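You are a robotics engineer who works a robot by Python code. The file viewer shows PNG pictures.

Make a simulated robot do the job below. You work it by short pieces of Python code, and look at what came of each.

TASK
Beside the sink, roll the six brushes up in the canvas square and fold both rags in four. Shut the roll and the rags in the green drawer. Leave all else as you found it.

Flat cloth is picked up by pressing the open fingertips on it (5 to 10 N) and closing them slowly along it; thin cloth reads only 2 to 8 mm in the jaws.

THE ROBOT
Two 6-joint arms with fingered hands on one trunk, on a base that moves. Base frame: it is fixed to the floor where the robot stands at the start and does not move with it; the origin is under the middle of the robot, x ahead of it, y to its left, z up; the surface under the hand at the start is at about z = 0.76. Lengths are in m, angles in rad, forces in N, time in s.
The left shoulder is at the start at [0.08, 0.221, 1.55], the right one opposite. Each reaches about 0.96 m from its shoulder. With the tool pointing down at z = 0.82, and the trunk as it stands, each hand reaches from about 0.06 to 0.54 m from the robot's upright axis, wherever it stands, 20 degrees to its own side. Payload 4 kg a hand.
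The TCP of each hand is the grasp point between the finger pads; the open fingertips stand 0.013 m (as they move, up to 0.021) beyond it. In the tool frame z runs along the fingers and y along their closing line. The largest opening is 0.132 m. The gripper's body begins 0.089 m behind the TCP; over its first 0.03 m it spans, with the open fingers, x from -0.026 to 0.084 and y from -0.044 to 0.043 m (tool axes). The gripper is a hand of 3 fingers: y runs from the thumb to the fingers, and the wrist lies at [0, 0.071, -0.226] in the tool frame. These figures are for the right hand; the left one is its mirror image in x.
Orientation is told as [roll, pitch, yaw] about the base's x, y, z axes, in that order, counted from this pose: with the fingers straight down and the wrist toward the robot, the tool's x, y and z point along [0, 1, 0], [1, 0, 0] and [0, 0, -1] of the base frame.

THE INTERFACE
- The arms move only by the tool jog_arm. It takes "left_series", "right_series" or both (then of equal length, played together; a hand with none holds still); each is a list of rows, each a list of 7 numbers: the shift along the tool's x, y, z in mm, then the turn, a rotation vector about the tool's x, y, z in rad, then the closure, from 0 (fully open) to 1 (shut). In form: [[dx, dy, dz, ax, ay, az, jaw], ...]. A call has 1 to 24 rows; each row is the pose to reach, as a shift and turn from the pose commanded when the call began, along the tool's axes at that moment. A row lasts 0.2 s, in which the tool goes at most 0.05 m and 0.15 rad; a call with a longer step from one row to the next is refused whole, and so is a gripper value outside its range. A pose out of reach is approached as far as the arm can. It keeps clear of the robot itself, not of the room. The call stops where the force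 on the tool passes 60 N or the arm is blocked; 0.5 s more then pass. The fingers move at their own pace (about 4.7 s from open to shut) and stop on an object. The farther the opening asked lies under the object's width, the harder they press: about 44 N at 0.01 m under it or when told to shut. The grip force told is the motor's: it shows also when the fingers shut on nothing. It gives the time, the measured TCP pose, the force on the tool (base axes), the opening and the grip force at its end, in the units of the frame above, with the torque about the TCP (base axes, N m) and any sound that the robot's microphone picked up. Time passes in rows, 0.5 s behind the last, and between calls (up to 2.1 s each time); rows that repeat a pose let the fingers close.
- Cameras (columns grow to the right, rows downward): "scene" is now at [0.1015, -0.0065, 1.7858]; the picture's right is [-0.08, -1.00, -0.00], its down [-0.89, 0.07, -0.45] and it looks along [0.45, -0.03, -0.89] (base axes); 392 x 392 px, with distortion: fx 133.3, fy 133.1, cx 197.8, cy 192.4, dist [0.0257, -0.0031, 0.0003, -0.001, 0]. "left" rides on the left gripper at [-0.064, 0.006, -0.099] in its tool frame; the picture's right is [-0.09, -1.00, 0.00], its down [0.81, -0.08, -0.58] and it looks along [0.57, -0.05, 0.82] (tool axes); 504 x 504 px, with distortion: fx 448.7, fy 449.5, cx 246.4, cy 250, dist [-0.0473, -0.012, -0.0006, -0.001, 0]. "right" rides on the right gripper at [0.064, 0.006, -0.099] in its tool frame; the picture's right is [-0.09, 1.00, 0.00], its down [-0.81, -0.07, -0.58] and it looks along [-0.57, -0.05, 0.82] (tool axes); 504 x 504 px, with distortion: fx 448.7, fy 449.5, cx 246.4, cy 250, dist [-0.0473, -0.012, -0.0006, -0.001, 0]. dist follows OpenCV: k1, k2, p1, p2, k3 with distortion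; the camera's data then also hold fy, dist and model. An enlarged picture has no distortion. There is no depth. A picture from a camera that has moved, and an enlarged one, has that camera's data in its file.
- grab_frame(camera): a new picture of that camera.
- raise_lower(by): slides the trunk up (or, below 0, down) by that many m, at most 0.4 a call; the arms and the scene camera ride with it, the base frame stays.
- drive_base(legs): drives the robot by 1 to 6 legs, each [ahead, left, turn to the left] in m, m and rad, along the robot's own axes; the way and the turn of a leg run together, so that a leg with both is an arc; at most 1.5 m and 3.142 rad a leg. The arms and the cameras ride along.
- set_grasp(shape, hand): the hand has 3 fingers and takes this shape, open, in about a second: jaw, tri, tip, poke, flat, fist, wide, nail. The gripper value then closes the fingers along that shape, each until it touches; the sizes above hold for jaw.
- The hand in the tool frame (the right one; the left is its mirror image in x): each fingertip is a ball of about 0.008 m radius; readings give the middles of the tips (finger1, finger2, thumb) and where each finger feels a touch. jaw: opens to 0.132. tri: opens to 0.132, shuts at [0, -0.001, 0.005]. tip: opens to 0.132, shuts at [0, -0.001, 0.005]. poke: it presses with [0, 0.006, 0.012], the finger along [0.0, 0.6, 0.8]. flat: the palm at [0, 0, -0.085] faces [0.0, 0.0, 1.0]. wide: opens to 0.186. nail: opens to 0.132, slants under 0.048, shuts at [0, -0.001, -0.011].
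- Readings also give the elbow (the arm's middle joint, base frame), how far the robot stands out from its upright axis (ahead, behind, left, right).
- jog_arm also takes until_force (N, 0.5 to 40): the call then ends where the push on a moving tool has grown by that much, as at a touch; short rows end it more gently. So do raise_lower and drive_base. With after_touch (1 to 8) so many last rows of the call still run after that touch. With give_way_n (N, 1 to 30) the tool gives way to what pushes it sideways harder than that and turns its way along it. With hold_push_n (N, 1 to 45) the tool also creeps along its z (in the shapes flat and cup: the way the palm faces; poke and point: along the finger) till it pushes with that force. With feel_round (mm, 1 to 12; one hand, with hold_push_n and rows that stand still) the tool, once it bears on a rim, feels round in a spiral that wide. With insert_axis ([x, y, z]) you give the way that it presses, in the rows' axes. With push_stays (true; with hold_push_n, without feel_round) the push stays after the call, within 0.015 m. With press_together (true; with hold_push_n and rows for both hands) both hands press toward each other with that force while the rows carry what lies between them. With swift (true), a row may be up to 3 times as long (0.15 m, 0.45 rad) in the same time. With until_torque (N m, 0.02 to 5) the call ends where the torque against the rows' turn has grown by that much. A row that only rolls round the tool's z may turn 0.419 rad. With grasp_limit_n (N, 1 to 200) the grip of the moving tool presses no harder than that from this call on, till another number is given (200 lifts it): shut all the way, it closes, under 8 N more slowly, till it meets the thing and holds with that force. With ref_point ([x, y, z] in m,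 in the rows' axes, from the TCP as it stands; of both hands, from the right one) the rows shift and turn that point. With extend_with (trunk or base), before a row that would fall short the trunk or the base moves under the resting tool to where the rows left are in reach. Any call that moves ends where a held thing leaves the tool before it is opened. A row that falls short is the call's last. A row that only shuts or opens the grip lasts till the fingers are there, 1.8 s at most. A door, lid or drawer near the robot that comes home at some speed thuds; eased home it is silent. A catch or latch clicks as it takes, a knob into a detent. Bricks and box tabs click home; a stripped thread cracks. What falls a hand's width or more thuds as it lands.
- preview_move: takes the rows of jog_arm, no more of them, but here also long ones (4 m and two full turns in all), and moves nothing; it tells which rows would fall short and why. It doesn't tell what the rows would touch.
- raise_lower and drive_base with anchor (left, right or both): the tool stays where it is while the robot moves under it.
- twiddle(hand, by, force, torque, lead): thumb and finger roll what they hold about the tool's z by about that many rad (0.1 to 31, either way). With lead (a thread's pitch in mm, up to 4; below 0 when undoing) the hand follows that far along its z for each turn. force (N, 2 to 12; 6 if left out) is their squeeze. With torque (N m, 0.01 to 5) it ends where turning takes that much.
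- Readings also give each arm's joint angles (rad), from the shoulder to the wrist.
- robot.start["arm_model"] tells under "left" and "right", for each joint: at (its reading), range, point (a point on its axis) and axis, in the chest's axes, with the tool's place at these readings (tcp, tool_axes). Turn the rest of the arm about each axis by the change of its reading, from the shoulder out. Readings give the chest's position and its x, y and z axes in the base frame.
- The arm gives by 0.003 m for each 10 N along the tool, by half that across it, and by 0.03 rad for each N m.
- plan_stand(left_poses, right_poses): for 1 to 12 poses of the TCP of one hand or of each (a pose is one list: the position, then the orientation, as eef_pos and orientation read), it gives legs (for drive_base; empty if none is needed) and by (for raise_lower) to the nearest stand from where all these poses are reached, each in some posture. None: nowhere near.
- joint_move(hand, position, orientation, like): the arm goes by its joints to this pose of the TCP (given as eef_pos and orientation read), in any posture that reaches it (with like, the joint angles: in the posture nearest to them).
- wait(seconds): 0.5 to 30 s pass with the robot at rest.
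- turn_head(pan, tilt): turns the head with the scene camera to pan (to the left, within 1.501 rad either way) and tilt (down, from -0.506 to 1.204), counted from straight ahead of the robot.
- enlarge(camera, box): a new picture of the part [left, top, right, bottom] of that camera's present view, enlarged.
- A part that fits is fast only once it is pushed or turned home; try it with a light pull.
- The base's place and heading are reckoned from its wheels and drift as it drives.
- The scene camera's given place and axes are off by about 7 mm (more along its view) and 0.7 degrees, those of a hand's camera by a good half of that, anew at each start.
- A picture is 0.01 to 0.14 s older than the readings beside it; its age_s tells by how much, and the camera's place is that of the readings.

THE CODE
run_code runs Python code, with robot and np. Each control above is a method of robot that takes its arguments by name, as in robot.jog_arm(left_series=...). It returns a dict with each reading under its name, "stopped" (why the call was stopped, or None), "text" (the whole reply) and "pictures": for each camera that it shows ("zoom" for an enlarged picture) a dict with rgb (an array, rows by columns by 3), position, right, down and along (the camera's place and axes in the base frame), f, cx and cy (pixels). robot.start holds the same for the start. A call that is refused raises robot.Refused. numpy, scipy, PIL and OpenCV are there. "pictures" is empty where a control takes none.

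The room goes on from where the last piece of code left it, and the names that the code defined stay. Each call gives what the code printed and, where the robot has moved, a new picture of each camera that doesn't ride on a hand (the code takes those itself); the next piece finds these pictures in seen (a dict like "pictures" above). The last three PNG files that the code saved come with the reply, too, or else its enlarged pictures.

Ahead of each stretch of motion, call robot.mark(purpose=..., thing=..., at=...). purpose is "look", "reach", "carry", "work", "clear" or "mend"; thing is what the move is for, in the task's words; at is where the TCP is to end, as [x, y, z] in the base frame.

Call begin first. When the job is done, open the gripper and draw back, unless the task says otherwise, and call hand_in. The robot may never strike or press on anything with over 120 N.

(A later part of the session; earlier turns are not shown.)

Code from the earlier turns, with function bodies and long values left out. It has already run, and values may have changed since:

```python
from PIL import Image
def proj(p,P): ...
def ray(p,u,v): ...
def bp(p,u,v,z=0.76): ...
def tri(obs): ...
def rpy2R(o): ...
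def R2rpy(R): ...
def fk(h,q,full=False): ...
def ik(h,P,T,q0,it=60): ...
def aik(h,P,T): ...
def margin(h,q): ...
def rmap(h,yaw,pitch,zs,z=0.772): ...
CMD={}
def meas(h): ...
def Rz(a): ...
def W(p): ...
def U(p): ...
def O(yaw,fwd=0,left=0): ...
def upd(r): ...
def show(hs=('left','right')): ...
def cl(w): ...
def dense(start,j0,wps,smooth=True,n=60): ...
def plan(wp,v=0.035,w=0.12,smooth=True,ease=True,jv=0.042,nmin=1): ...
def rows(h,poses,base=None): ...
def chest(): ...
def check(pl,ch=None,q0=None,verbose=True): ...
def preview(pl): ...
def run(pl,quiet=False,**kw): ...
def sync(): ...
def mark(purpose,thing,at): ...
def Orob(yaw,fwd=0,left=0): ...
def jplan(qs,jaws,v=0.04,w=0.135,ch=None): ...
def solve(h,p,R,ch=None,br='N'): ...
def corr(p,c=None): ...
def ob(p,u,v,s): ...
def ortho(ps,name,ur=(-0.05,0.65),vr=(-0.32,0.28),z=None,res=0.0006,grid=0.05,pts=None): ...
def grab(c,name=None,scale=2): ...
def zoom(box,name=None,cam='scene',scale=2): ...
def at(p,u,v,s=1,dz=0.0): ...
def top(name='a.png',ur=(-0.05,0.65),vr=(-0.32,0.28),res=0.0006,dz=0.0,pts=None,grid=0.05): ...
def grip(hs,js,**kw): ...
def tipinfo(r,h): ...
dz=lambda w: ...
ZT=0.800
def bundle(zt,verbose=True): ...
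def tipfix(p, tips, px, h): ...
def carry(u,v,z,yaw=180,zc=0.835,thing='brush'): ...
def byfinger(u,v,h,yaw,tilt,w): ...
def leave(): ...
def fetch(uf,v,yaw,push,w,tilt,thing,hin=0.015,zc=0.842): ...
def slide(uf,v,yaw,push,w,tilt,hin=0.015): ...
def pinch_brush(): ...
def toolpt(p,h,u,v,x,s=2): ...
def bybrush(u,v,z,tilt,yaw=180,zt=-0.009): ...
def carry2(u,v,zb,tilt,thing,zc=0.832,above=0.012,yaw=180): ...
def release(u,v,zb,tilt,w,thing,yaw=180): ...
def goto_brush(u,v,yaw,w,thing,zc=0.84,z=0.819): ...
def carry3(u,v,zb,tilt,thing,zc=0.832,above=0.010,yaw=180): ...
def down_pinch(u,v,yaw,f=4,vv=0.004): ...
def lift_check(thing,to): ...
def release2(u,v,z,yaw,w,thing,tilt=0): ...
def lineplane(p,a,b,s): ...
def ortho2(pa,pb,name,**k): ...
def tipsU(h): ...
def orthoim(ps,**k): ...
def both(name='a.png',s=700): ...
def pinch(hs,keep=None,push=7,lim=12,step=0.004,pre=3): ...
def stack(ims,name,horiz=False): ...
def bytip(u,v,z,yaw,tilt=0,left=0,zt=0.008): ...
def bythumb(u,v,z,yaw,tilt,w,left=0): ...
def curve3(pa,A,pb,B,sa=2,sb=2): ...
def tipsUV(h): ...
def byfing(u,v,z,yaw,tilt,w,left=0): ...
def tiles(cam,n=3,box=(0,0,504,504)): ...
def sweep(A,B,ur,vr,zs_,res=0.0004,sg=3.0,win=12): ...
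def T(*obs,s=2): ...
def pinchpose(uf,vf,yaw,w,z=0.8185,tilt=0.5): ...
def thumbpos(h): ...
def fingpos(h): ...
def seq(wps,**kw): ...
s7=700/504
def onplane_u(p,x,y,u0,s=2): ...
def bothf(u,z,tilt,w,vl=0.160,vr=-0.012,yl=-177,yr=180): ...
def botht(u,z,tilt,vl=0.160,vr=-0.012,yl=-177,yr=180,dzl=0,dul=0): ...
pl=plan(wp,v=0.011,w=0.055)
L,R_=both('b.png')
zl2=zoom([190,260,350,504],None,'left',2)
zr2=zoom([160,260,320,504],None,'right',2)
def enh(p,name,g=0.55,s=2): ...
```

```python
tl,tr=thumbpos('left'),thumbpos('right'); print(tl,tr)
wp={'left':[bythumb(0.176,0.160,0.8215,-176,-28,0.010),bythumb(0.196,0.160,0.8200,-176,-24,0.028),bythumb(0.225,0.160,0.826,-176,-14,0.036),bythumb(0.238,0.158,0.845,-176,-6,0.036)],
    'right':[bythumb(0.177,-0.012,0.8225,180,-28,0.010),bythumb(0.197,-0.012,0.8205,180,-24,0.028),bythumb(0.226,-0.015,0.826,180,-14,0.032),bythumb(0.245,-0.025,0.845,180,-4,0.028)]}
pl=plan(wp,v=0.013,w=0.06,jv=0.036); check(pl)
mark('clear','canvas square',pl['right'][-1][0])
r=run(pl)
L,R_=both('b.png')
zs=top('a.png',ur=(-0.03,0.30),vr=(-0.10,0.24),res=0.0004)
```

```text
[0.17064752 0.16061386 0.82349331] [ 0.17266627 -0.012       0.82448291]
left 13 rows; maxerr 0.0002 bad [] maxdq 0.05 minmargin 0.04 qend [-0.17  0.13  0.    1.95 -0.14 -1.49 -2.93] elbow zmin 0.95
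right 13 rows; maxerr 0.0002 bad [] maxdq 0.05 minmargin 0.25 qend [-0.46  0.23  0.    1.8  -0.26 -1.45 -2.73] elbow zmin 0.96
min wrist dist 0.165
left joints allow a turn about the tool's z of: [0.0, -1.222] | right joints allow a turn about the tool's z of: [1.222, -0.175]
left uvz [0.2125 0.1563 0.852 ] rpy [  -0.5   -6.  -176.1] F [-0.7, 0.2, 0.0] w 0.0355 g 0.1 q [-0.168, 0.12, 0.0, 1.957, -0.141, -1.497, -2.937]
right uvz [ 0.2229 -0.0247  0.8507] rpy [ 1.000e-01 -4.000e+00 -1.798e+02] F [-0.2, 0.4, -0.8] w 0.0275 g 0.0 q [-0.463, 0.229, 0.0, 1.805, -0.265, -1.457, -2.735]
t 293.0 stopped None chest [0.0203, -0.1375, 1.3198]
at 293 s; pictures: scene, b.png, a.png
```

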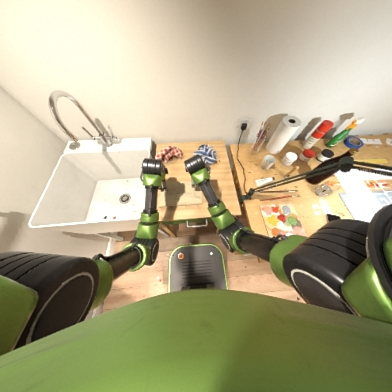

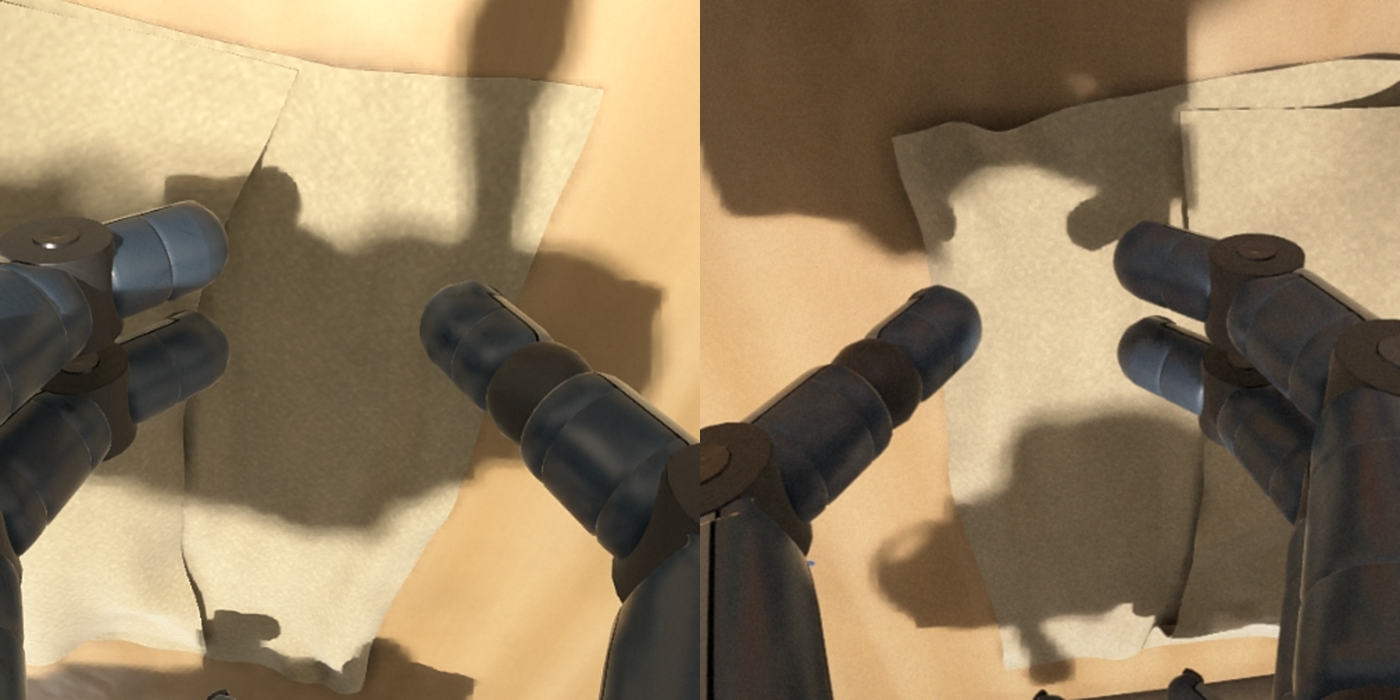

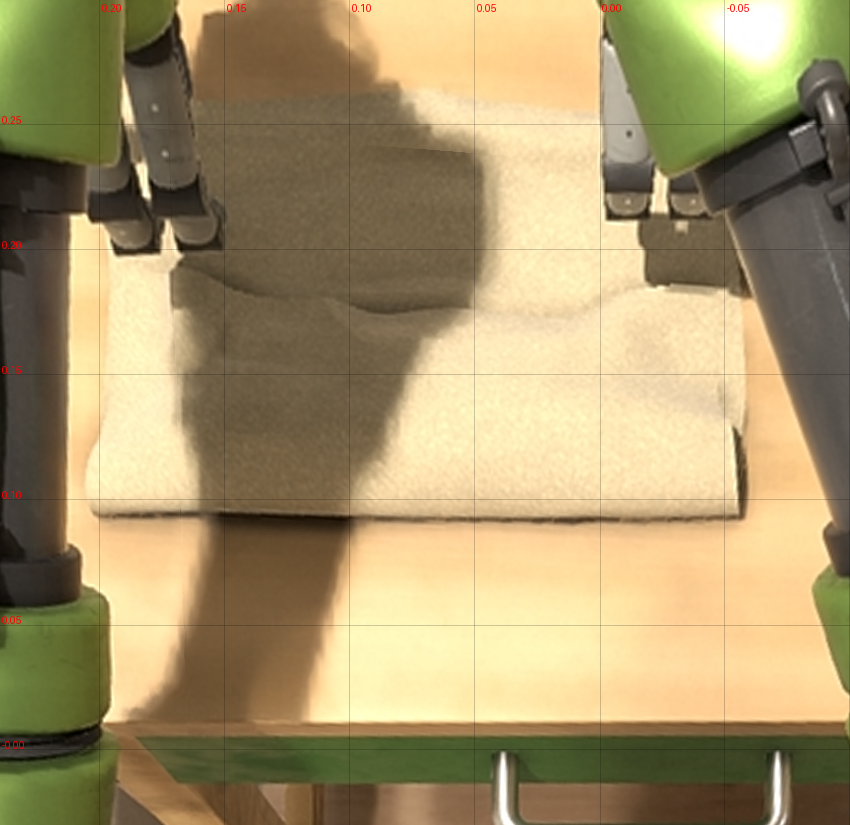

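```python
print([np.round(at(R_,x,y,s7,0.002)[:2],3).tolist() for x,y in [(193,138),(210,200),(232,280),(245,400),(250,490),(285,600),(305,668)]])
def pinchpose_t(ut,vt,yaw,w,z=0.8185,tilt=0.5):
    p,R,j=bythumb(ut,vt,0.81,yaw,tilt,w); p=p.copy(); p[2]=W([0,0,z])[2]; return (p,R,j)
g=pinchpose_t(0.251,-0.030,180,0.021)
wp={'right':[(g[0]+[0,0,0.012],g[1],g[2]),g],'left':[bythumb(0.262,0.15,0.848,-176,-12,0.042),bythumb(0.29,0.14,0.845,-176,-20,0.048)]}
pl=plan(wp,v=0.014,w=0.06); check(pl)
mark('reach','canvas square',g[0])
r=run(pl)
r=pinch(['right'],keep={'right':-1},push=9,lim=12,step=0.0035)
L,R_=both('b.png')
```

```text
[[0.254, -0.053], [0.254, -0.037], [0.252, -0.013], [0.257, 0.03], [0.263, 0.072], [0.261, 0.141], [0.26, 0.199]]
right 6 rows; maxerr 0.0001 bad [] maxdq 0.06 minmargin 0.27 qend [-0.46  0.18  0.    1.76 -0.3  -1.29 -2.7 ] elbow zmin 0.96
left 6 rows; maxerr 0.0000 bad [] maxdq 0.08 minmargin 0.07 qend [-0.17  0.41  0.    1.58 -0.1  -1.66 -2.93] elbow zmin 0.95
min wrist dist 0.177
left joints allow a turn about the tool's z of: [0.0, -1.047] | right joints allow a turn about the tool's z of: [1.396, -0.175]
right uvz [ 0.2317 -0.0294  0.8179] rpy [   0.     0.2 -179.8] F [0.0, 0.5, 0.2] w 0.0218 g 0.1 q [-0.461, 0.175, 0.0, 1.765, -0.298, -1.299, -2.704]
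left uvz [0.2609 0.1374 0.8601] rpy [  -1.6  -19.9 -175.9] F [-2.5, -0.6, -0.8] w 0.047 g 0.1 q [-0.169, 0.4, 0.0, 1.602, -0.106, -1.663, -2.937]
t 294.6 stopped None chest [0.0208, -0.1377, 1.3198]
right joints allow a turn about the tool's z of: [1.396, -0.175]
right uvz [ 0.2442 -0.0291  0.8111] rpy [-1.000e-01  3.000e-01 -1.797e+02] F [-3.7, 0.1, 9.5] w 0.0093 g 11.8 q [-0.449, 0.199, 0.0, 1.709, -0.291, -1.264, -2.707]
t 297.5 stopped None chest [0.0195, -0.1376, 1.3198]
right tips z-ZT [0.0089, 0.0096, 0.0115] tool [[0.0124, 0.0069, 0.0021], [-0.0116, 0.0061, 0.0015], [0.0, -0.0059, -0.0004]] touch None meanF [-3.31, 0.56, 8.96]
at 297 s; pictures: scene, b.png
```

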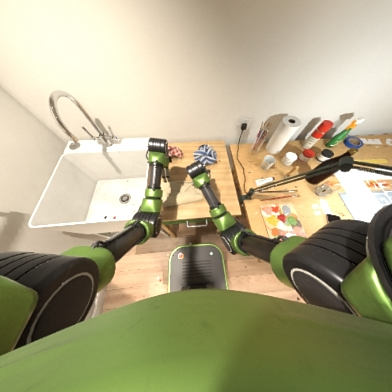

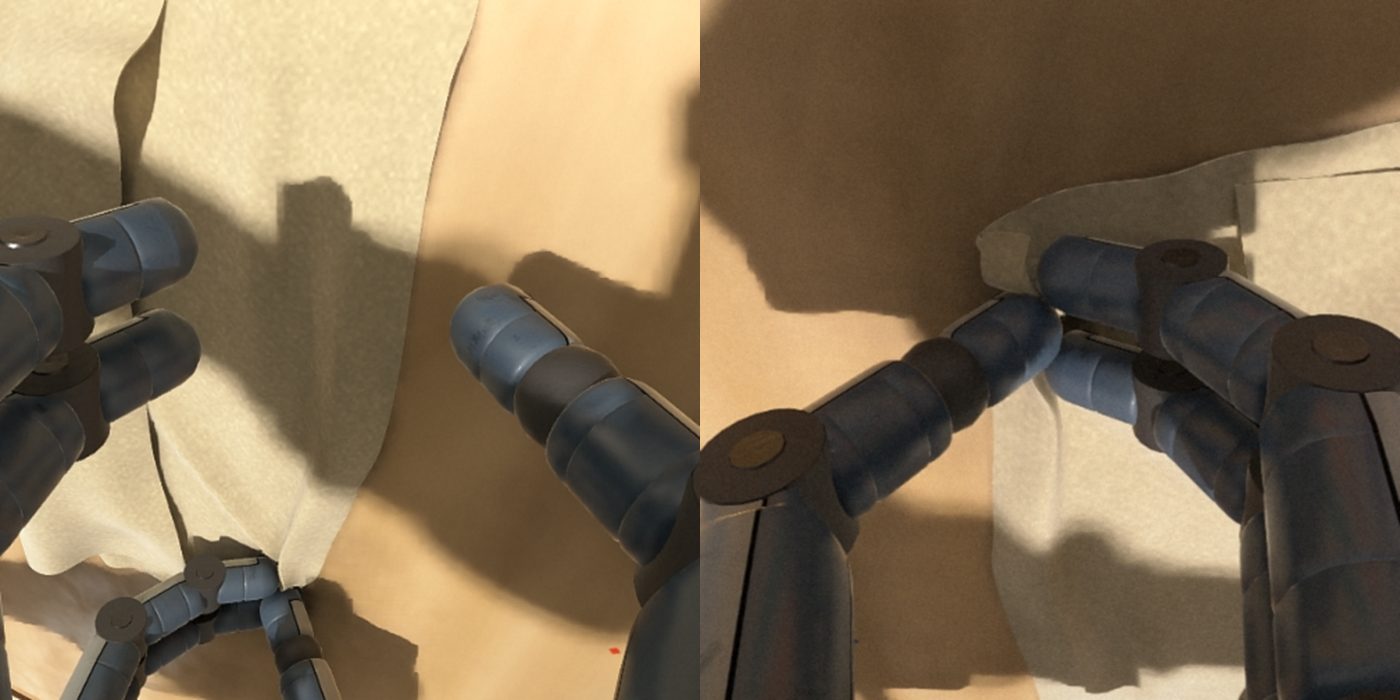

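```python
p,R=CMD['right']
pl=plan({'right':[(W([0.243,-0.029,0.828]),R,1.0),(W([0.232,-0.028,0.868]),O(180,6,4),1.0)]},v=0.011,w=0.05)
mark('work','canvas square',pl['right'][-1][0])
r=run(pl); tipinfo(r,'right')
CMD['right']=meas('right')
L,R_=both('b.png')
zs=top('a.png',ur=(-0.03,0.33),vr=(-0.10,0.24),res=0.0004)
```

```text
right joints allow a turn about the tool's z of: [1.222, -0.175]
right uvz [ 0.2322 -0.0291  0.8669] rpy [ -3.9   5.6 179.7] F [-0.1, 0.4, -0.6] w 0.0058 g 11.7 q [-0.452, 0.147, 0.0, 1.925, -0.279, -1.316, -2.705]
t 299.4 stopped None chest [0.0207, -0.1376, 1.3198]
right tips z-ZT [0.0631, 0.0646, 0.0676] tool [[0.0119, 0.0059, 0.0024], [-0.0114, 0.003, 0.0028], [0.0003, -0.0044, -0.0003]] touch None meanF None
at 300 s; pictures: scene, b.png, a.png
```

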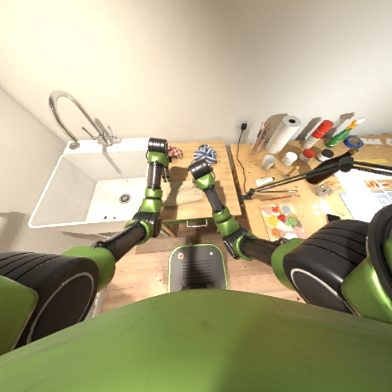

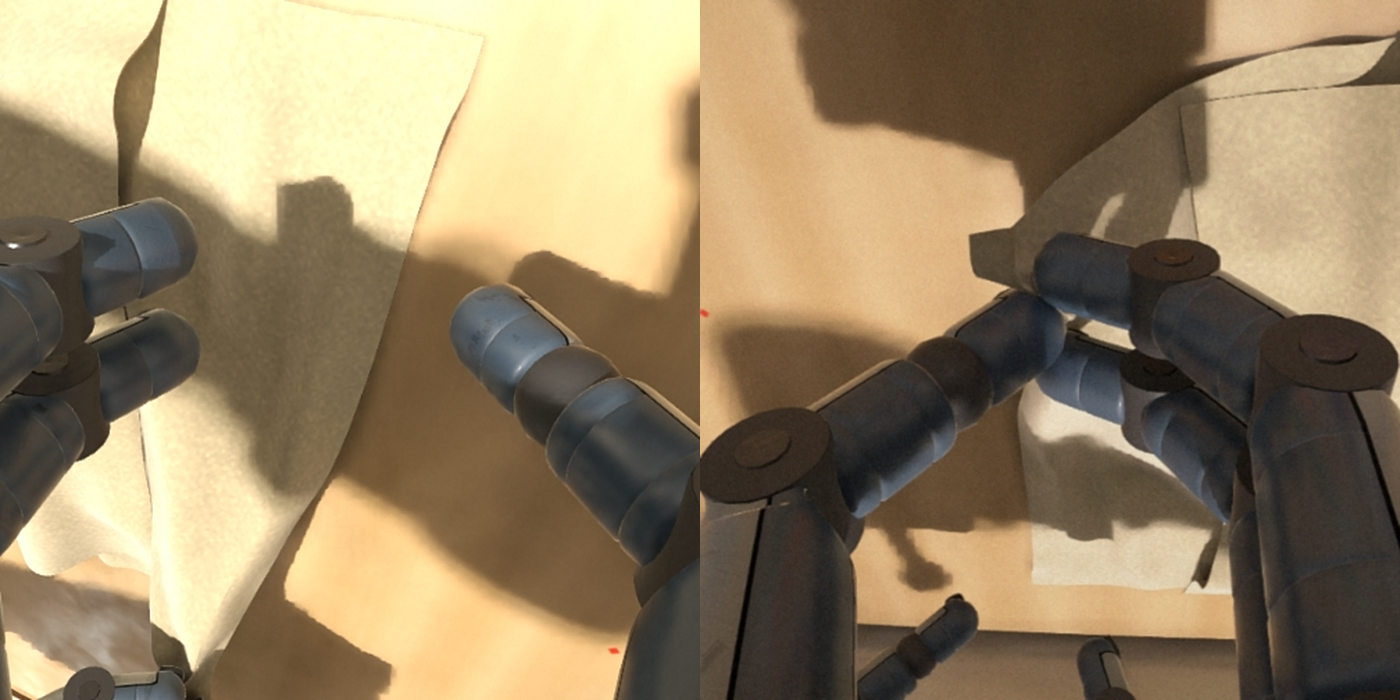

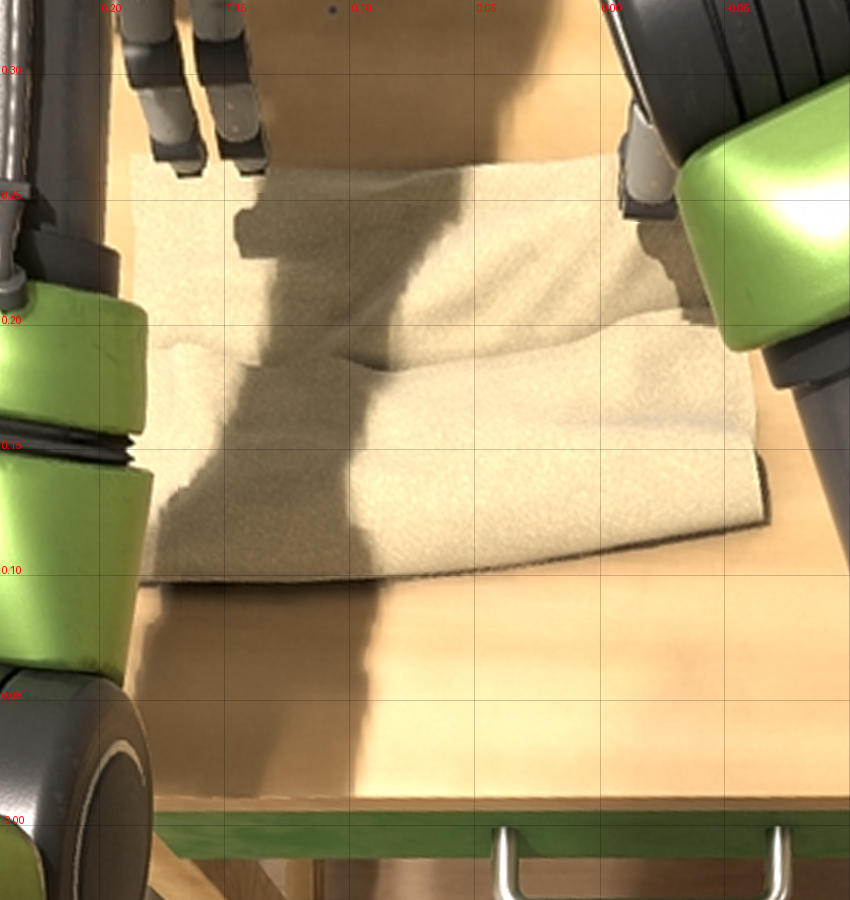

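```python
show()
zl2=zoom([120,250,374,504],'a.png','left',2)
sc=grab('scene'); c=proj(corr(sc),W([0.235,0.045,0.82])); zs2=zoom([c[0]-14,c[1]-14,c[0]+14,c[1]+14],'b.png','scene',2)
zr2=zoom([130,230,350,450],'c.png','right',2)
```

```text
left uvz [0.2611 0.1375 0.8601] rpy [  -1.6  -19.8 -175.9] F [-2.1, -0.7, -0.4] w 0.047 g 0.1 q [-0.169, 0.4, 0.0, 1.604, -0.106, -1.662, -2.937]
right uvz [ 0.2322 -0.0291  0.8669] rpy [ -3.9   5.6 179.7] F [-0.1, 0.4, -0.6] w 0.0058 g 11.7 q [-0.452, 0.147, 0.0, 1.925, -0.279, -1.316, -2.705]
t 299.4 stopped None chest [0.0207, -0.1376, 1.3198]
at 300 s; pictures: a.png, b.png, c.png
```

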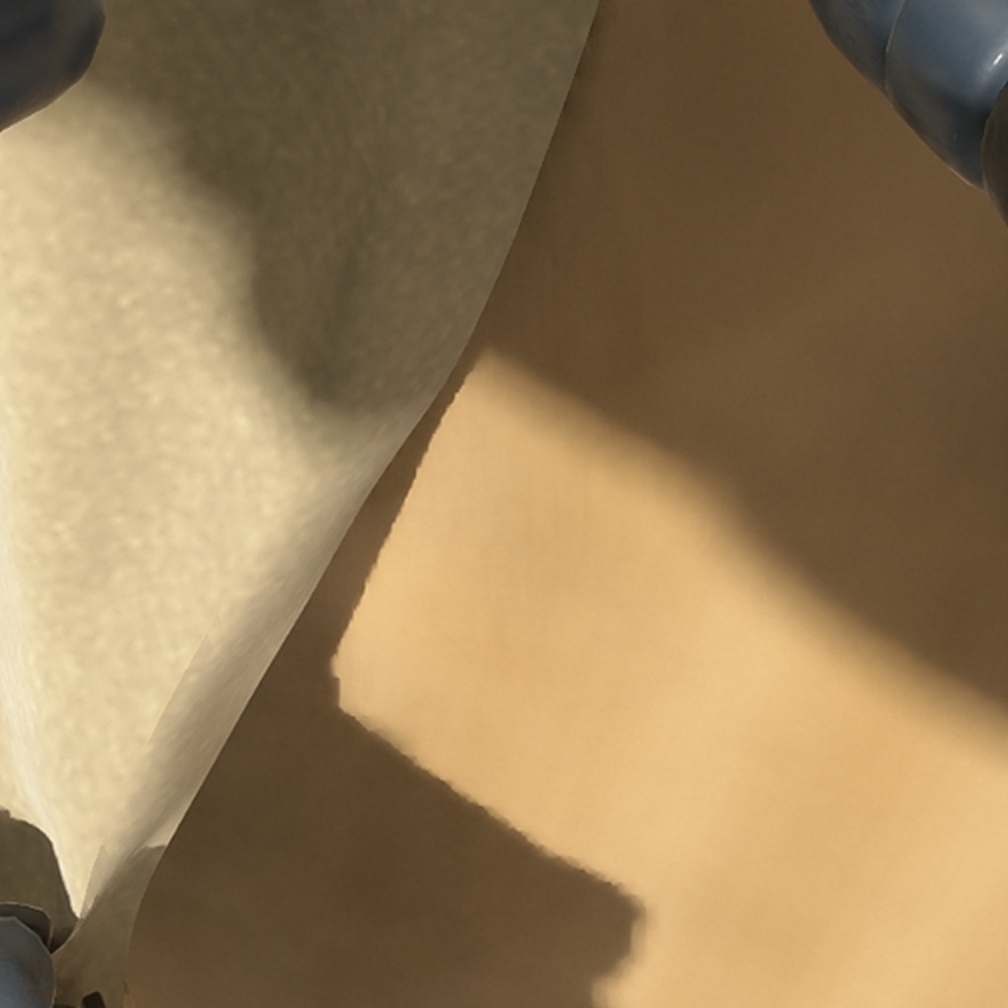

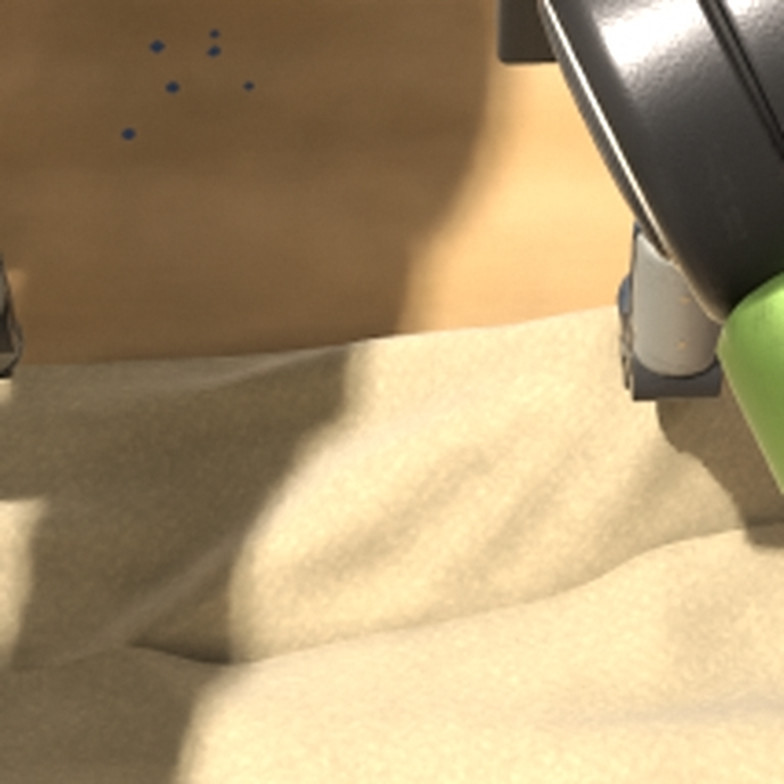

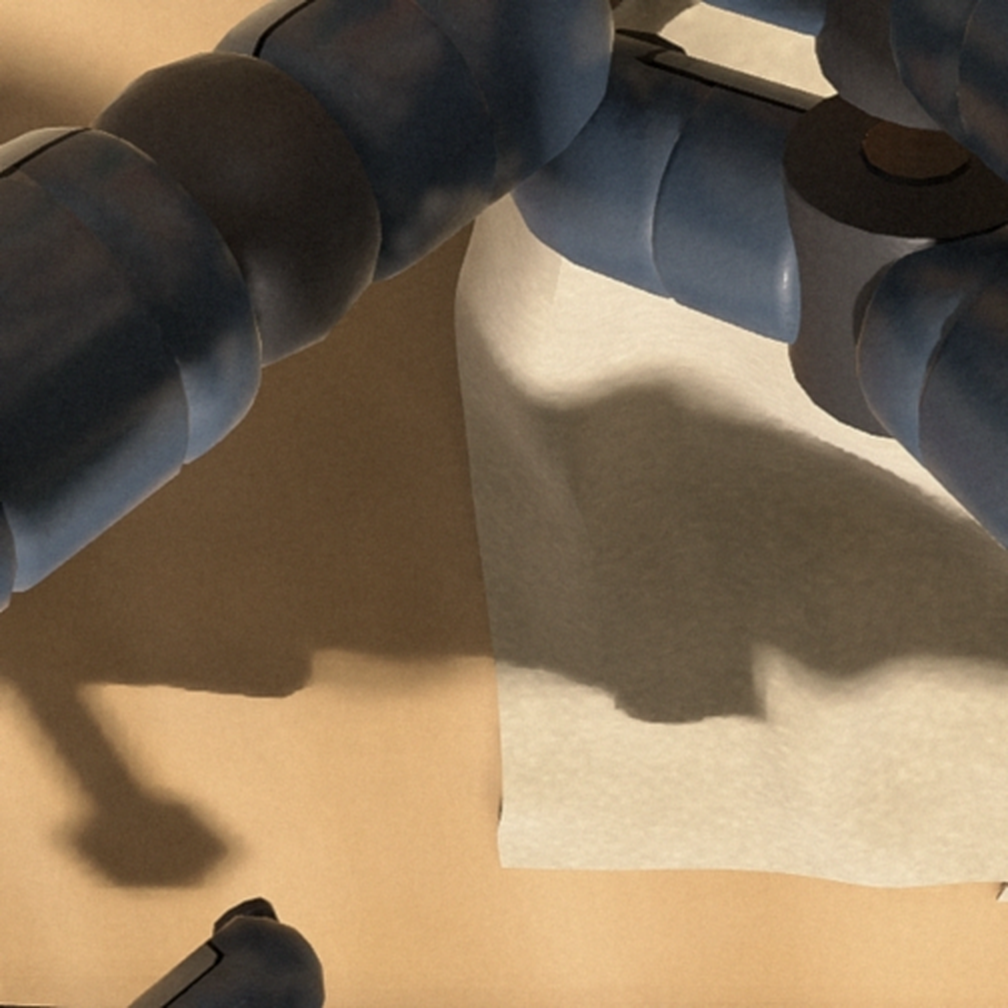

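```python
EL=[(560,115),(520,230),(480,320),(430,410),(370,495),(310,595),(250,695),(195,795),(150,880)]
ES=[(20,365),(150,360),(250,354),(350,343),(430,332),(510,324),(570,313),(618,305)]
curve3(zl2,EL,zs2,ES)
print(np.round(U(corr(zl2)['position']),3))
```

```text
(560, 115) [([0.2606, 0.0814, 0.8021], [238.0, 355.0], np.float64(0.4))]
(520, 230) [([0.2596, 0.0653, 0.8044], [306.0, 348.0], np.float64(0.4))]
(480, 320) [([0.2581, 0.0532, 0.8081], [357.0, 342.0], np.float64(0.2))]
(430, 410) [([0.2556, 0.0418, 0.8136], [405.0, 335.0], np.float64(0.2))]
(370, 495) [([0.252, 0.0318, 0.8204], [447.0, 330.0], np.float64(0.3))]
(310, 595) [([0.2486, 0.0182, 0.8267], [506.0, 324.0], np.float64(0.3))]
(250, 695) [([0.2455, 0.0059, 0.8343], [559.0, 315.0], np.float64(0.2))]
(195, 795) [([0.2427, -0.0073, 0.8413], [618.0, 305.0], np.float64(0.2))]
(150, 880) []
[0.286 0.199 0.956]
at 300 s; pictures: none, as the robot has not moved
```

```python
wp={'right':[bytip(0.220,-0.030,0.871,180,10,7,0.006)+(1.0,),bytip(0.210,-0.030,0.877,180,14,9,0.006)+(1.0,),bytip(0.210,-0.030,0.877,180,14,9,0.006)+(1.0,),bytip(0.210,-0.030,0.877,180,14,9,0.006)+(1.0,)],
    'left':[bythumb(0.288,0.085,0.830,-177,-23,0.044,-5),bythumb(0.276,0.046,0.8145,-177,-24,0.040,-8),bythumb(0.262,0.043,0.8128,-177,-24,0.040,-8),bythumb(0.228,0.044,0.8128,-177,-24,0.040,-8)]}
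pl=plan(wp,v=0.014,w=0.06); res=check(pl); preview(pl)
for p,R,j in pl['left']:
    w=0.132*(1-j)/2
    print(np.round(U(p+R@np.array([0,-w-0.0088,0.004])),4), np.round(U(p+R@np.array([0.012,w+0.008,0.005])),4),np.round(U(p+R@np.array([-0.012,w+0.008,0.005])),4))
```

```text
right 12 rows; maxerr 0.0002 bad [] maxdq 0.03 minmargin 0.30 qend [-0.46  0.    0.    2.09 -0.28 -1.18 -2.65] elbow zmin 0.95
left 12 rows; maxerr 0.0002 bad [] maxdq 0.05 minmargin 0.08 qend [-0.31  0.32  0.    1.62 -0.   -1.64 -2.74] elbow zmin 0.97
min wrist dist 0.201
every row is in reach
left fingertips at the last pose, as now bent (base frame): [[0.491, -0.024, 0.836], [0.496, -0.048, 0.839], [0.552, -0.027, 0.812]]
right fingertips at the last pose, as now bent (base frame): [[0.534, -0.115, 0.876], [0.533, -0.092, 0.881], [0.543, -0.103, 0.883]]
[0.2905 0.1333 0.8436] [0.2308 0.1171 0.8648] [0.2292 0.141  0.8652]
[0.291  0.12   0.8404] [0.2324 0.1043 0.8624] [0.2308 0.1282 0.8622]
[0.2906 0.1067 0.8367] [0.2331 0.0915 0.8594] [0.2316 0.1155 0.8588]
[0.2893 0.0935 0.8327] [0.2331 0.0789 0.8561] [0.2315 0.1029 0.8549]
[0.2872 0.0805 0.8285] [0.2322 0.0665 0.8523] [0.2306 0.0904 0.8507]
[0.2844 0.0681 0.8237] [0.2306 0.0543 0.8476] [0.2289 0.0781 0.8456]
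[0.2808 0.056  0.8186] [0.2282 0.0424 0.8425] [0.2264 0.0662 0.8402]
[0.2745 0.045  0.814 ] [0.2233 0.0316 0.8379] [0.2214 0.0554 0.8352]
[0.2614 0.043  0.8128] [0.2102 0.0296 0.8367] [0.2083 0.0534 0.8339]
[0.248  0.0428 0.8128] [0.1968 0.0294 0.8367] [0.1949 0.0532 0.8339]
[0.2347 0.0433 0.8128] [0.1834 0.03   0.8367] [0.1816 0.0538 0.8339]
[0.228  0.044  0.8128] [0.1768 0.0307 0.8367] [0.1749 0.0544 0.8339]
at 300 s; pictures: scene
```

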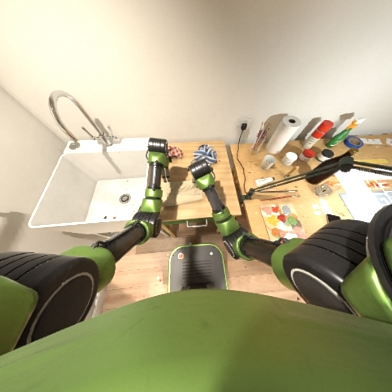

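```python
mark('reach','canvas square',pl['left'][-1][0])
r=run(pl); tipinfo(r,'left')
L,R_=both('b.png')
```

```text
left joints allow a turn about the tool's z of: [0.175, -0.873] | right joints allow a turn about the tool's z of: [1.396, -0.175]
right uvz [ 0.2083 -0.0311  0.8826] rpy [ -9.6  14.1 178.7] F [-0.6, 1.6, -0.6] w 0.0032 g 12.3 q [-0.464, -0.003, 0.0, 2.096, -0.288, -1.173, -2.639]
left uvz [0.2038 0.0435 0.8286] rpy [   7.2  -24.  -178.4] F [-1.4, -0.7, -0.7] w 0.04 g 0.1 q [-0.305, 0.305, 0.0, 1.637, -0.002, -1.644, -2.735]
t 302.5 stopped None chest [0.02, -0.138, 1.3198]
left tips z-ZT [0.0344, 0.0372, 0.0138] tool [[-0.012, 0.028, 0.0047], [0.0122, 0.0281, 0.0047], [0.0004, -0.0287, 0.0035]] touch None meanF None
at 303 s; pictures: scene, b.png
```

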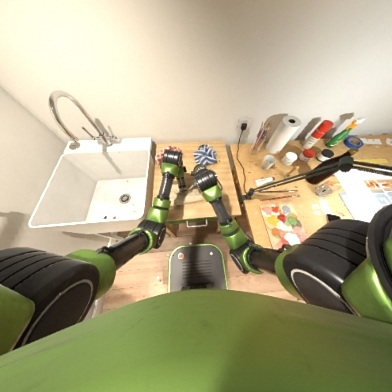

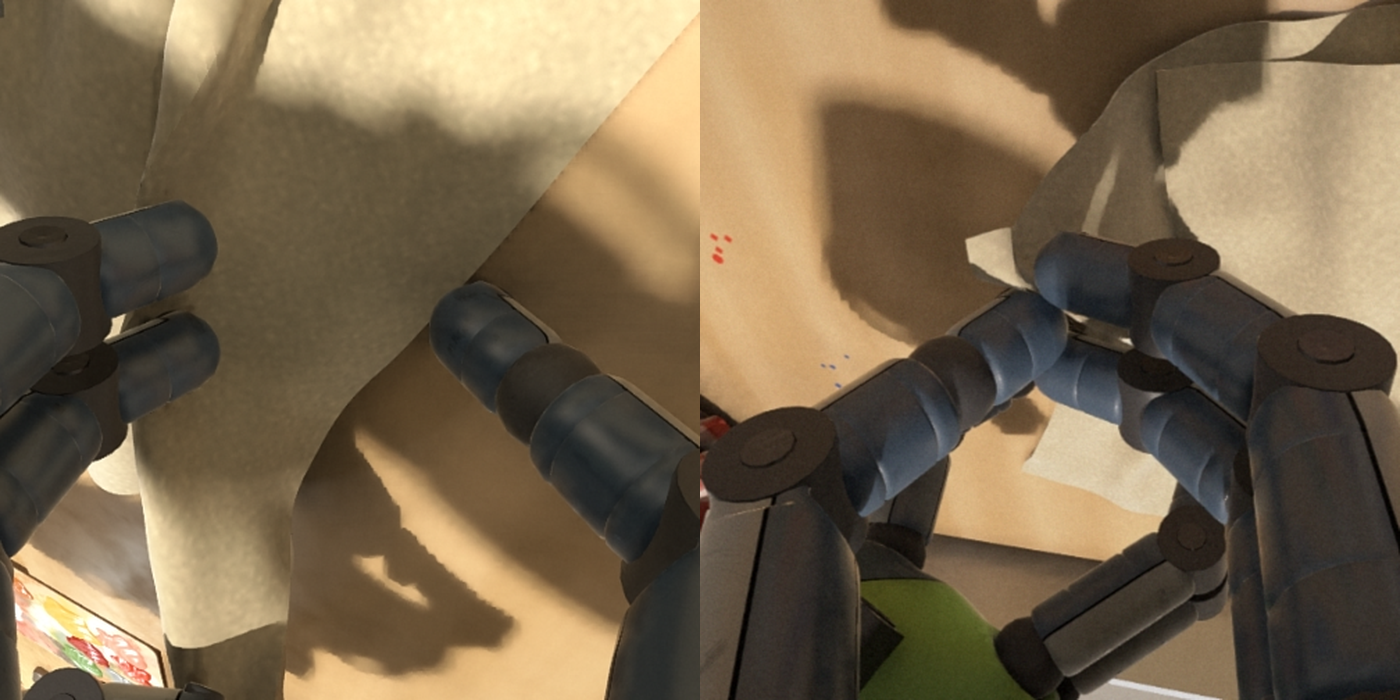

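```python
zl2=zoom([180,100,440,440],'a.png','left',2)
sc=grab('scene'); c=proj(corr(sc),W([0.2,0.05,0.82])); zs2=zoom([c[0]-22,c[1]-22,c[0]+22,c[1]+22],'b.png','scene',2)
zr2=zoom([150,230,350,400],'c.png','right',2)
```

```text
at 303 s; pictures: a.png, b.png, c.png
```

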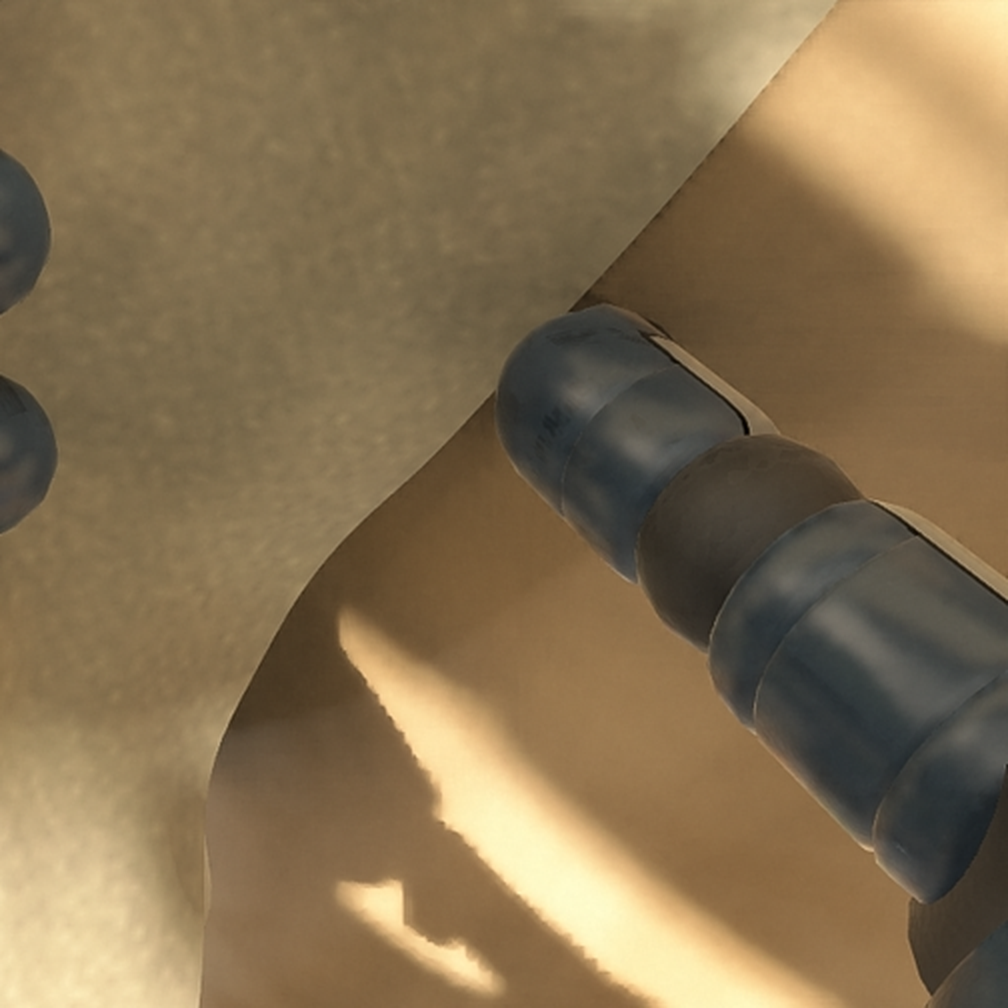

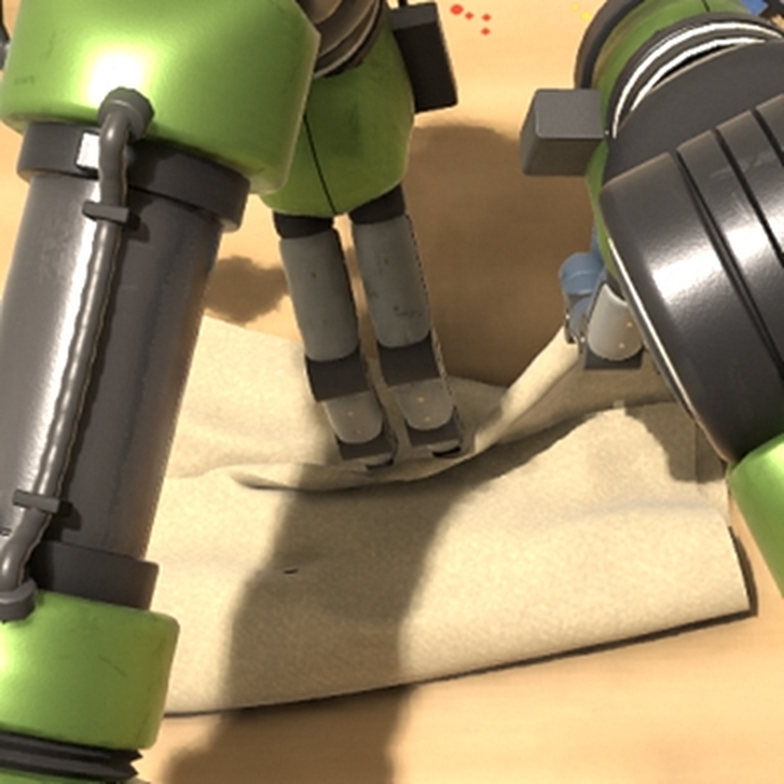

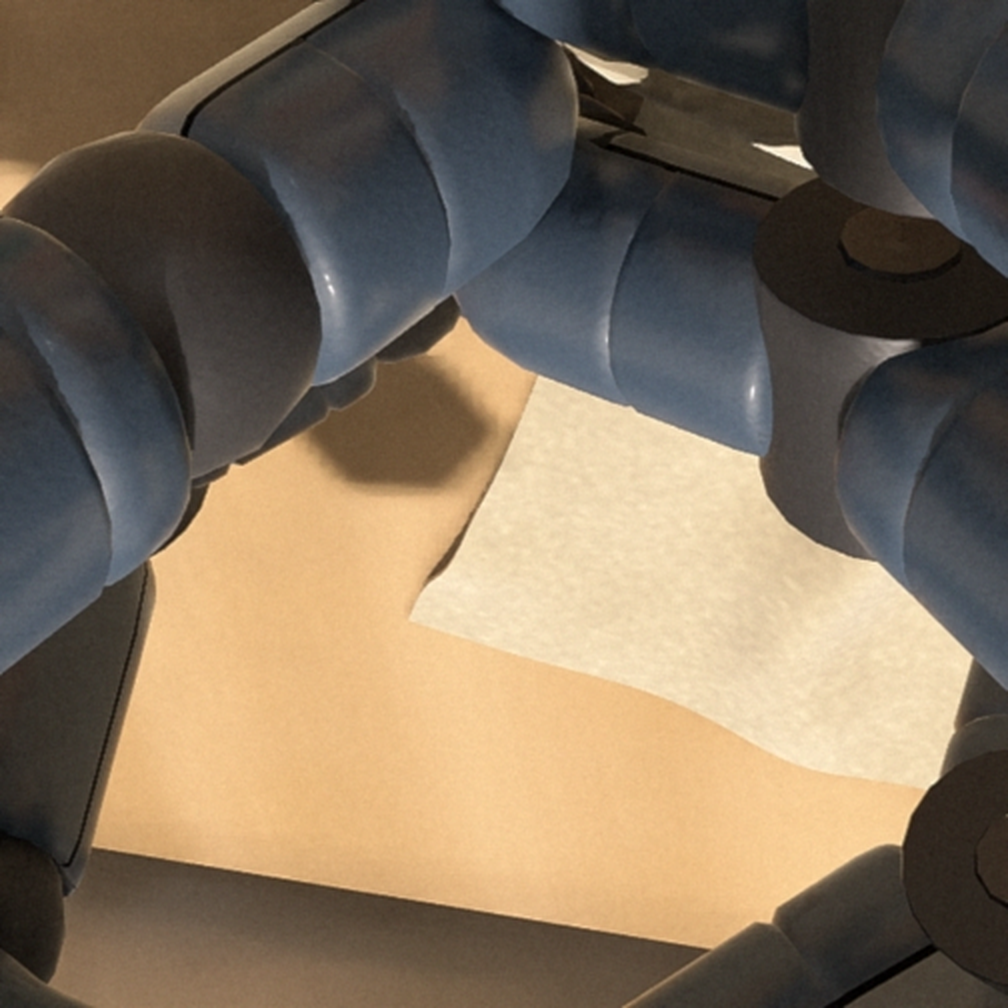

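```python
EL=[(800,40),(700,165),(600,280),(490,400),(400,490),(340,545),(285,620),(235,715),(207,810),(203,950)]
ES=[(205,318),(300,342),(380,362),(450,378),(490,386),(505,385),(525,368),(545,346),(565,325)]
curve3(zl2,EL,zs2,ES)
for z in (0.80,0.81,0.82,0.83): print(z,[np.round(at(zs2,x,y,2,z-ZT)[:2],3).tolist() for x,y in [(240,482),(330,488),(450,466),(500,432),(170,712),(400,686),(750,610)]])
```

```text
(800, 40) [([0.2336, 0.0733, 0.7945], [337.0, 351.0], np.float64(0.2))]
(700, 165) [([0.2293, 0.0584, 0.7926], [379.0, 362.0], np.float64(0.3))]
(600, 280) [([0.2238, 0.0423, 0.7923], [424.0, 372.0], np.float64(0.3))]
(490, 400) [([0.2164, 0.0239, 0.7948], [475.0, 383.0], np.float64(0.1))]
(400, 490) [([0.2104, 0.0129, 0.8028], [505.0, 385.0], np.float64(0.2))]
(340, 545) [([0.2072, 0.0105, 0.8123], [511.0, 380.0], np.float64(0.2))]
(285, 620) [([0.2054, 0.0061, 0.822], [523.0, 370.0], np.float64(0.3))]
(235, 715) [([0.2049, 0.0009, 0.8325], [537.0, 355.0], np.float64(0.3)), ([0.205, 0.0008, 0.8325], [537.0, 355.0], np.float64(0.3))]
(207, 810) [([0.2064, -0.005, 0.8409], [553.0, 338.0], np.float64(0.2))]
(203, 950) []
0.8 [[0.18, 0.108], [0.176, 0.076], [0.181, 0.034], [0.193, 0.016], [0.096, 0.131], [0.099, 0.054], [0.118, -0.066]]
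0.81 [[0.175, 0.106], [0.171, 0.075], [0.176, 0.034], [0.188, 0.016], [0.092, 0.13], [0.095, 0.054], [0.114, -0.065]]
0.82 [[0.17, 0.105], [0.166, 0.074], [0.171, 0.033], [0.183, 0.015], [0.088, 0.128], [0.091, 0.053], [0.109, -0.064]]
0.83 [[0.165, 0.103], [0.161, 0.073], [0.166, 0.033], [0.177, 0.015], [0.084, 0.126], [0.087, 0.052], [0.105, -0.063]]
at 303 s; pictures: none, as the robot has not moved
```

```python
wp={'left':[bythumb(0.248,0.044,0.816,-177,-28,0.050,-8),bythumb(0.275,0.040,0.818,-177,-32,0.062,-8),bythumb(0.290,0.036,0.816,-177,-34,0.070,-8)],
    'right':[bytip(0.214,-0.031,0.875,180,14,9,0.006)+(1.0,),bytip(0.232,-0.036,0.867,180,13,9,0.006)+(1.0,),bytip(0.242,-0.040,0.860,180,12,9,0.006)+(1.0,)]}
pl=plan(wp,v=0.012,w=0.06); res=check(pl); preview(pl)
mark('mend','canvas square',pl['left'][-1][0])
r=run(pl); tipinfo(r,'right')
L,R_=both('b.png')
zl2=zoom([100,150,400,504],'a.png','left',2)
sc=grab('scene'); c=proj(corr(sc),W([0.22,0.05,0.82])); zs2=zoom([c[0]-22,c[1]-22,c[0]+22,c[1]+22],'c.png','scene',2)
```

```text
left 7 rows; maxerr 0.0001 bad [] maxdq 0.07 minmargin 0.23 qend [-0.27  0.57  0.    1.23  0.06 -1.68 -2.77] elbow zmin 0.98
right 7 rows; maxerr 0.0002 bad [] maxdq 0.03 minmargin 0.30 qend [-0.39  0.07  0.    1.96 -0.22 -1.14 -2.7 ] elbow zmin 0.95
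min wrist dist 0.206
every row is in reach
left fingertips at the last pose, as now bent (base frame): [[0.549, -0.024, 0.855], [0.554, -0.048, 0.858], [0.599, -0.029, 0.825]]
right fingertips at the last pose, as now bent (base frame): [[0.567, -0.121, 0.859], [0.567, -0.097, 0.864], [0.576, -0.109, 0.866]]
left joints allow a turn about the tool's z of: [0.175, -1.047] | right joints allow a turn about the tool's z of: [1.396, -0.175]
left uvz [0.2563 0.0357 0.8443] rpy [   7.1  -34.4 -179.2] F [-2.2, -1.0, -1.0] w 0.0691 g 0.1 q [-0.269, 0.564, 0.0, 1.255, 0.061, -1.691, -2.768]
right uvz [ 0.2409 -0.0406  0.8655] rpy [ -9.6  12.4 178.8] F [-1.2, 1.8, -0.1] w 0.0032 g 11.9 q [-0.396, 0.059, 0.0, 1.981, -0.223, -1.134, -2.688]
t 304.4 stopped None chest [0.0208, -0.138, 1.3198]
right tips z-ZT [0.0577, 0.0638, 0.065] tool [[0.0116, 0.0059, 0.0048], [-0.0117, 0.0031, 0.0031], [0.0007, -0.0043, 0.0014]] touch None meanF None
at 304 s; pictures: scene, b.png, a.png, c.png
```

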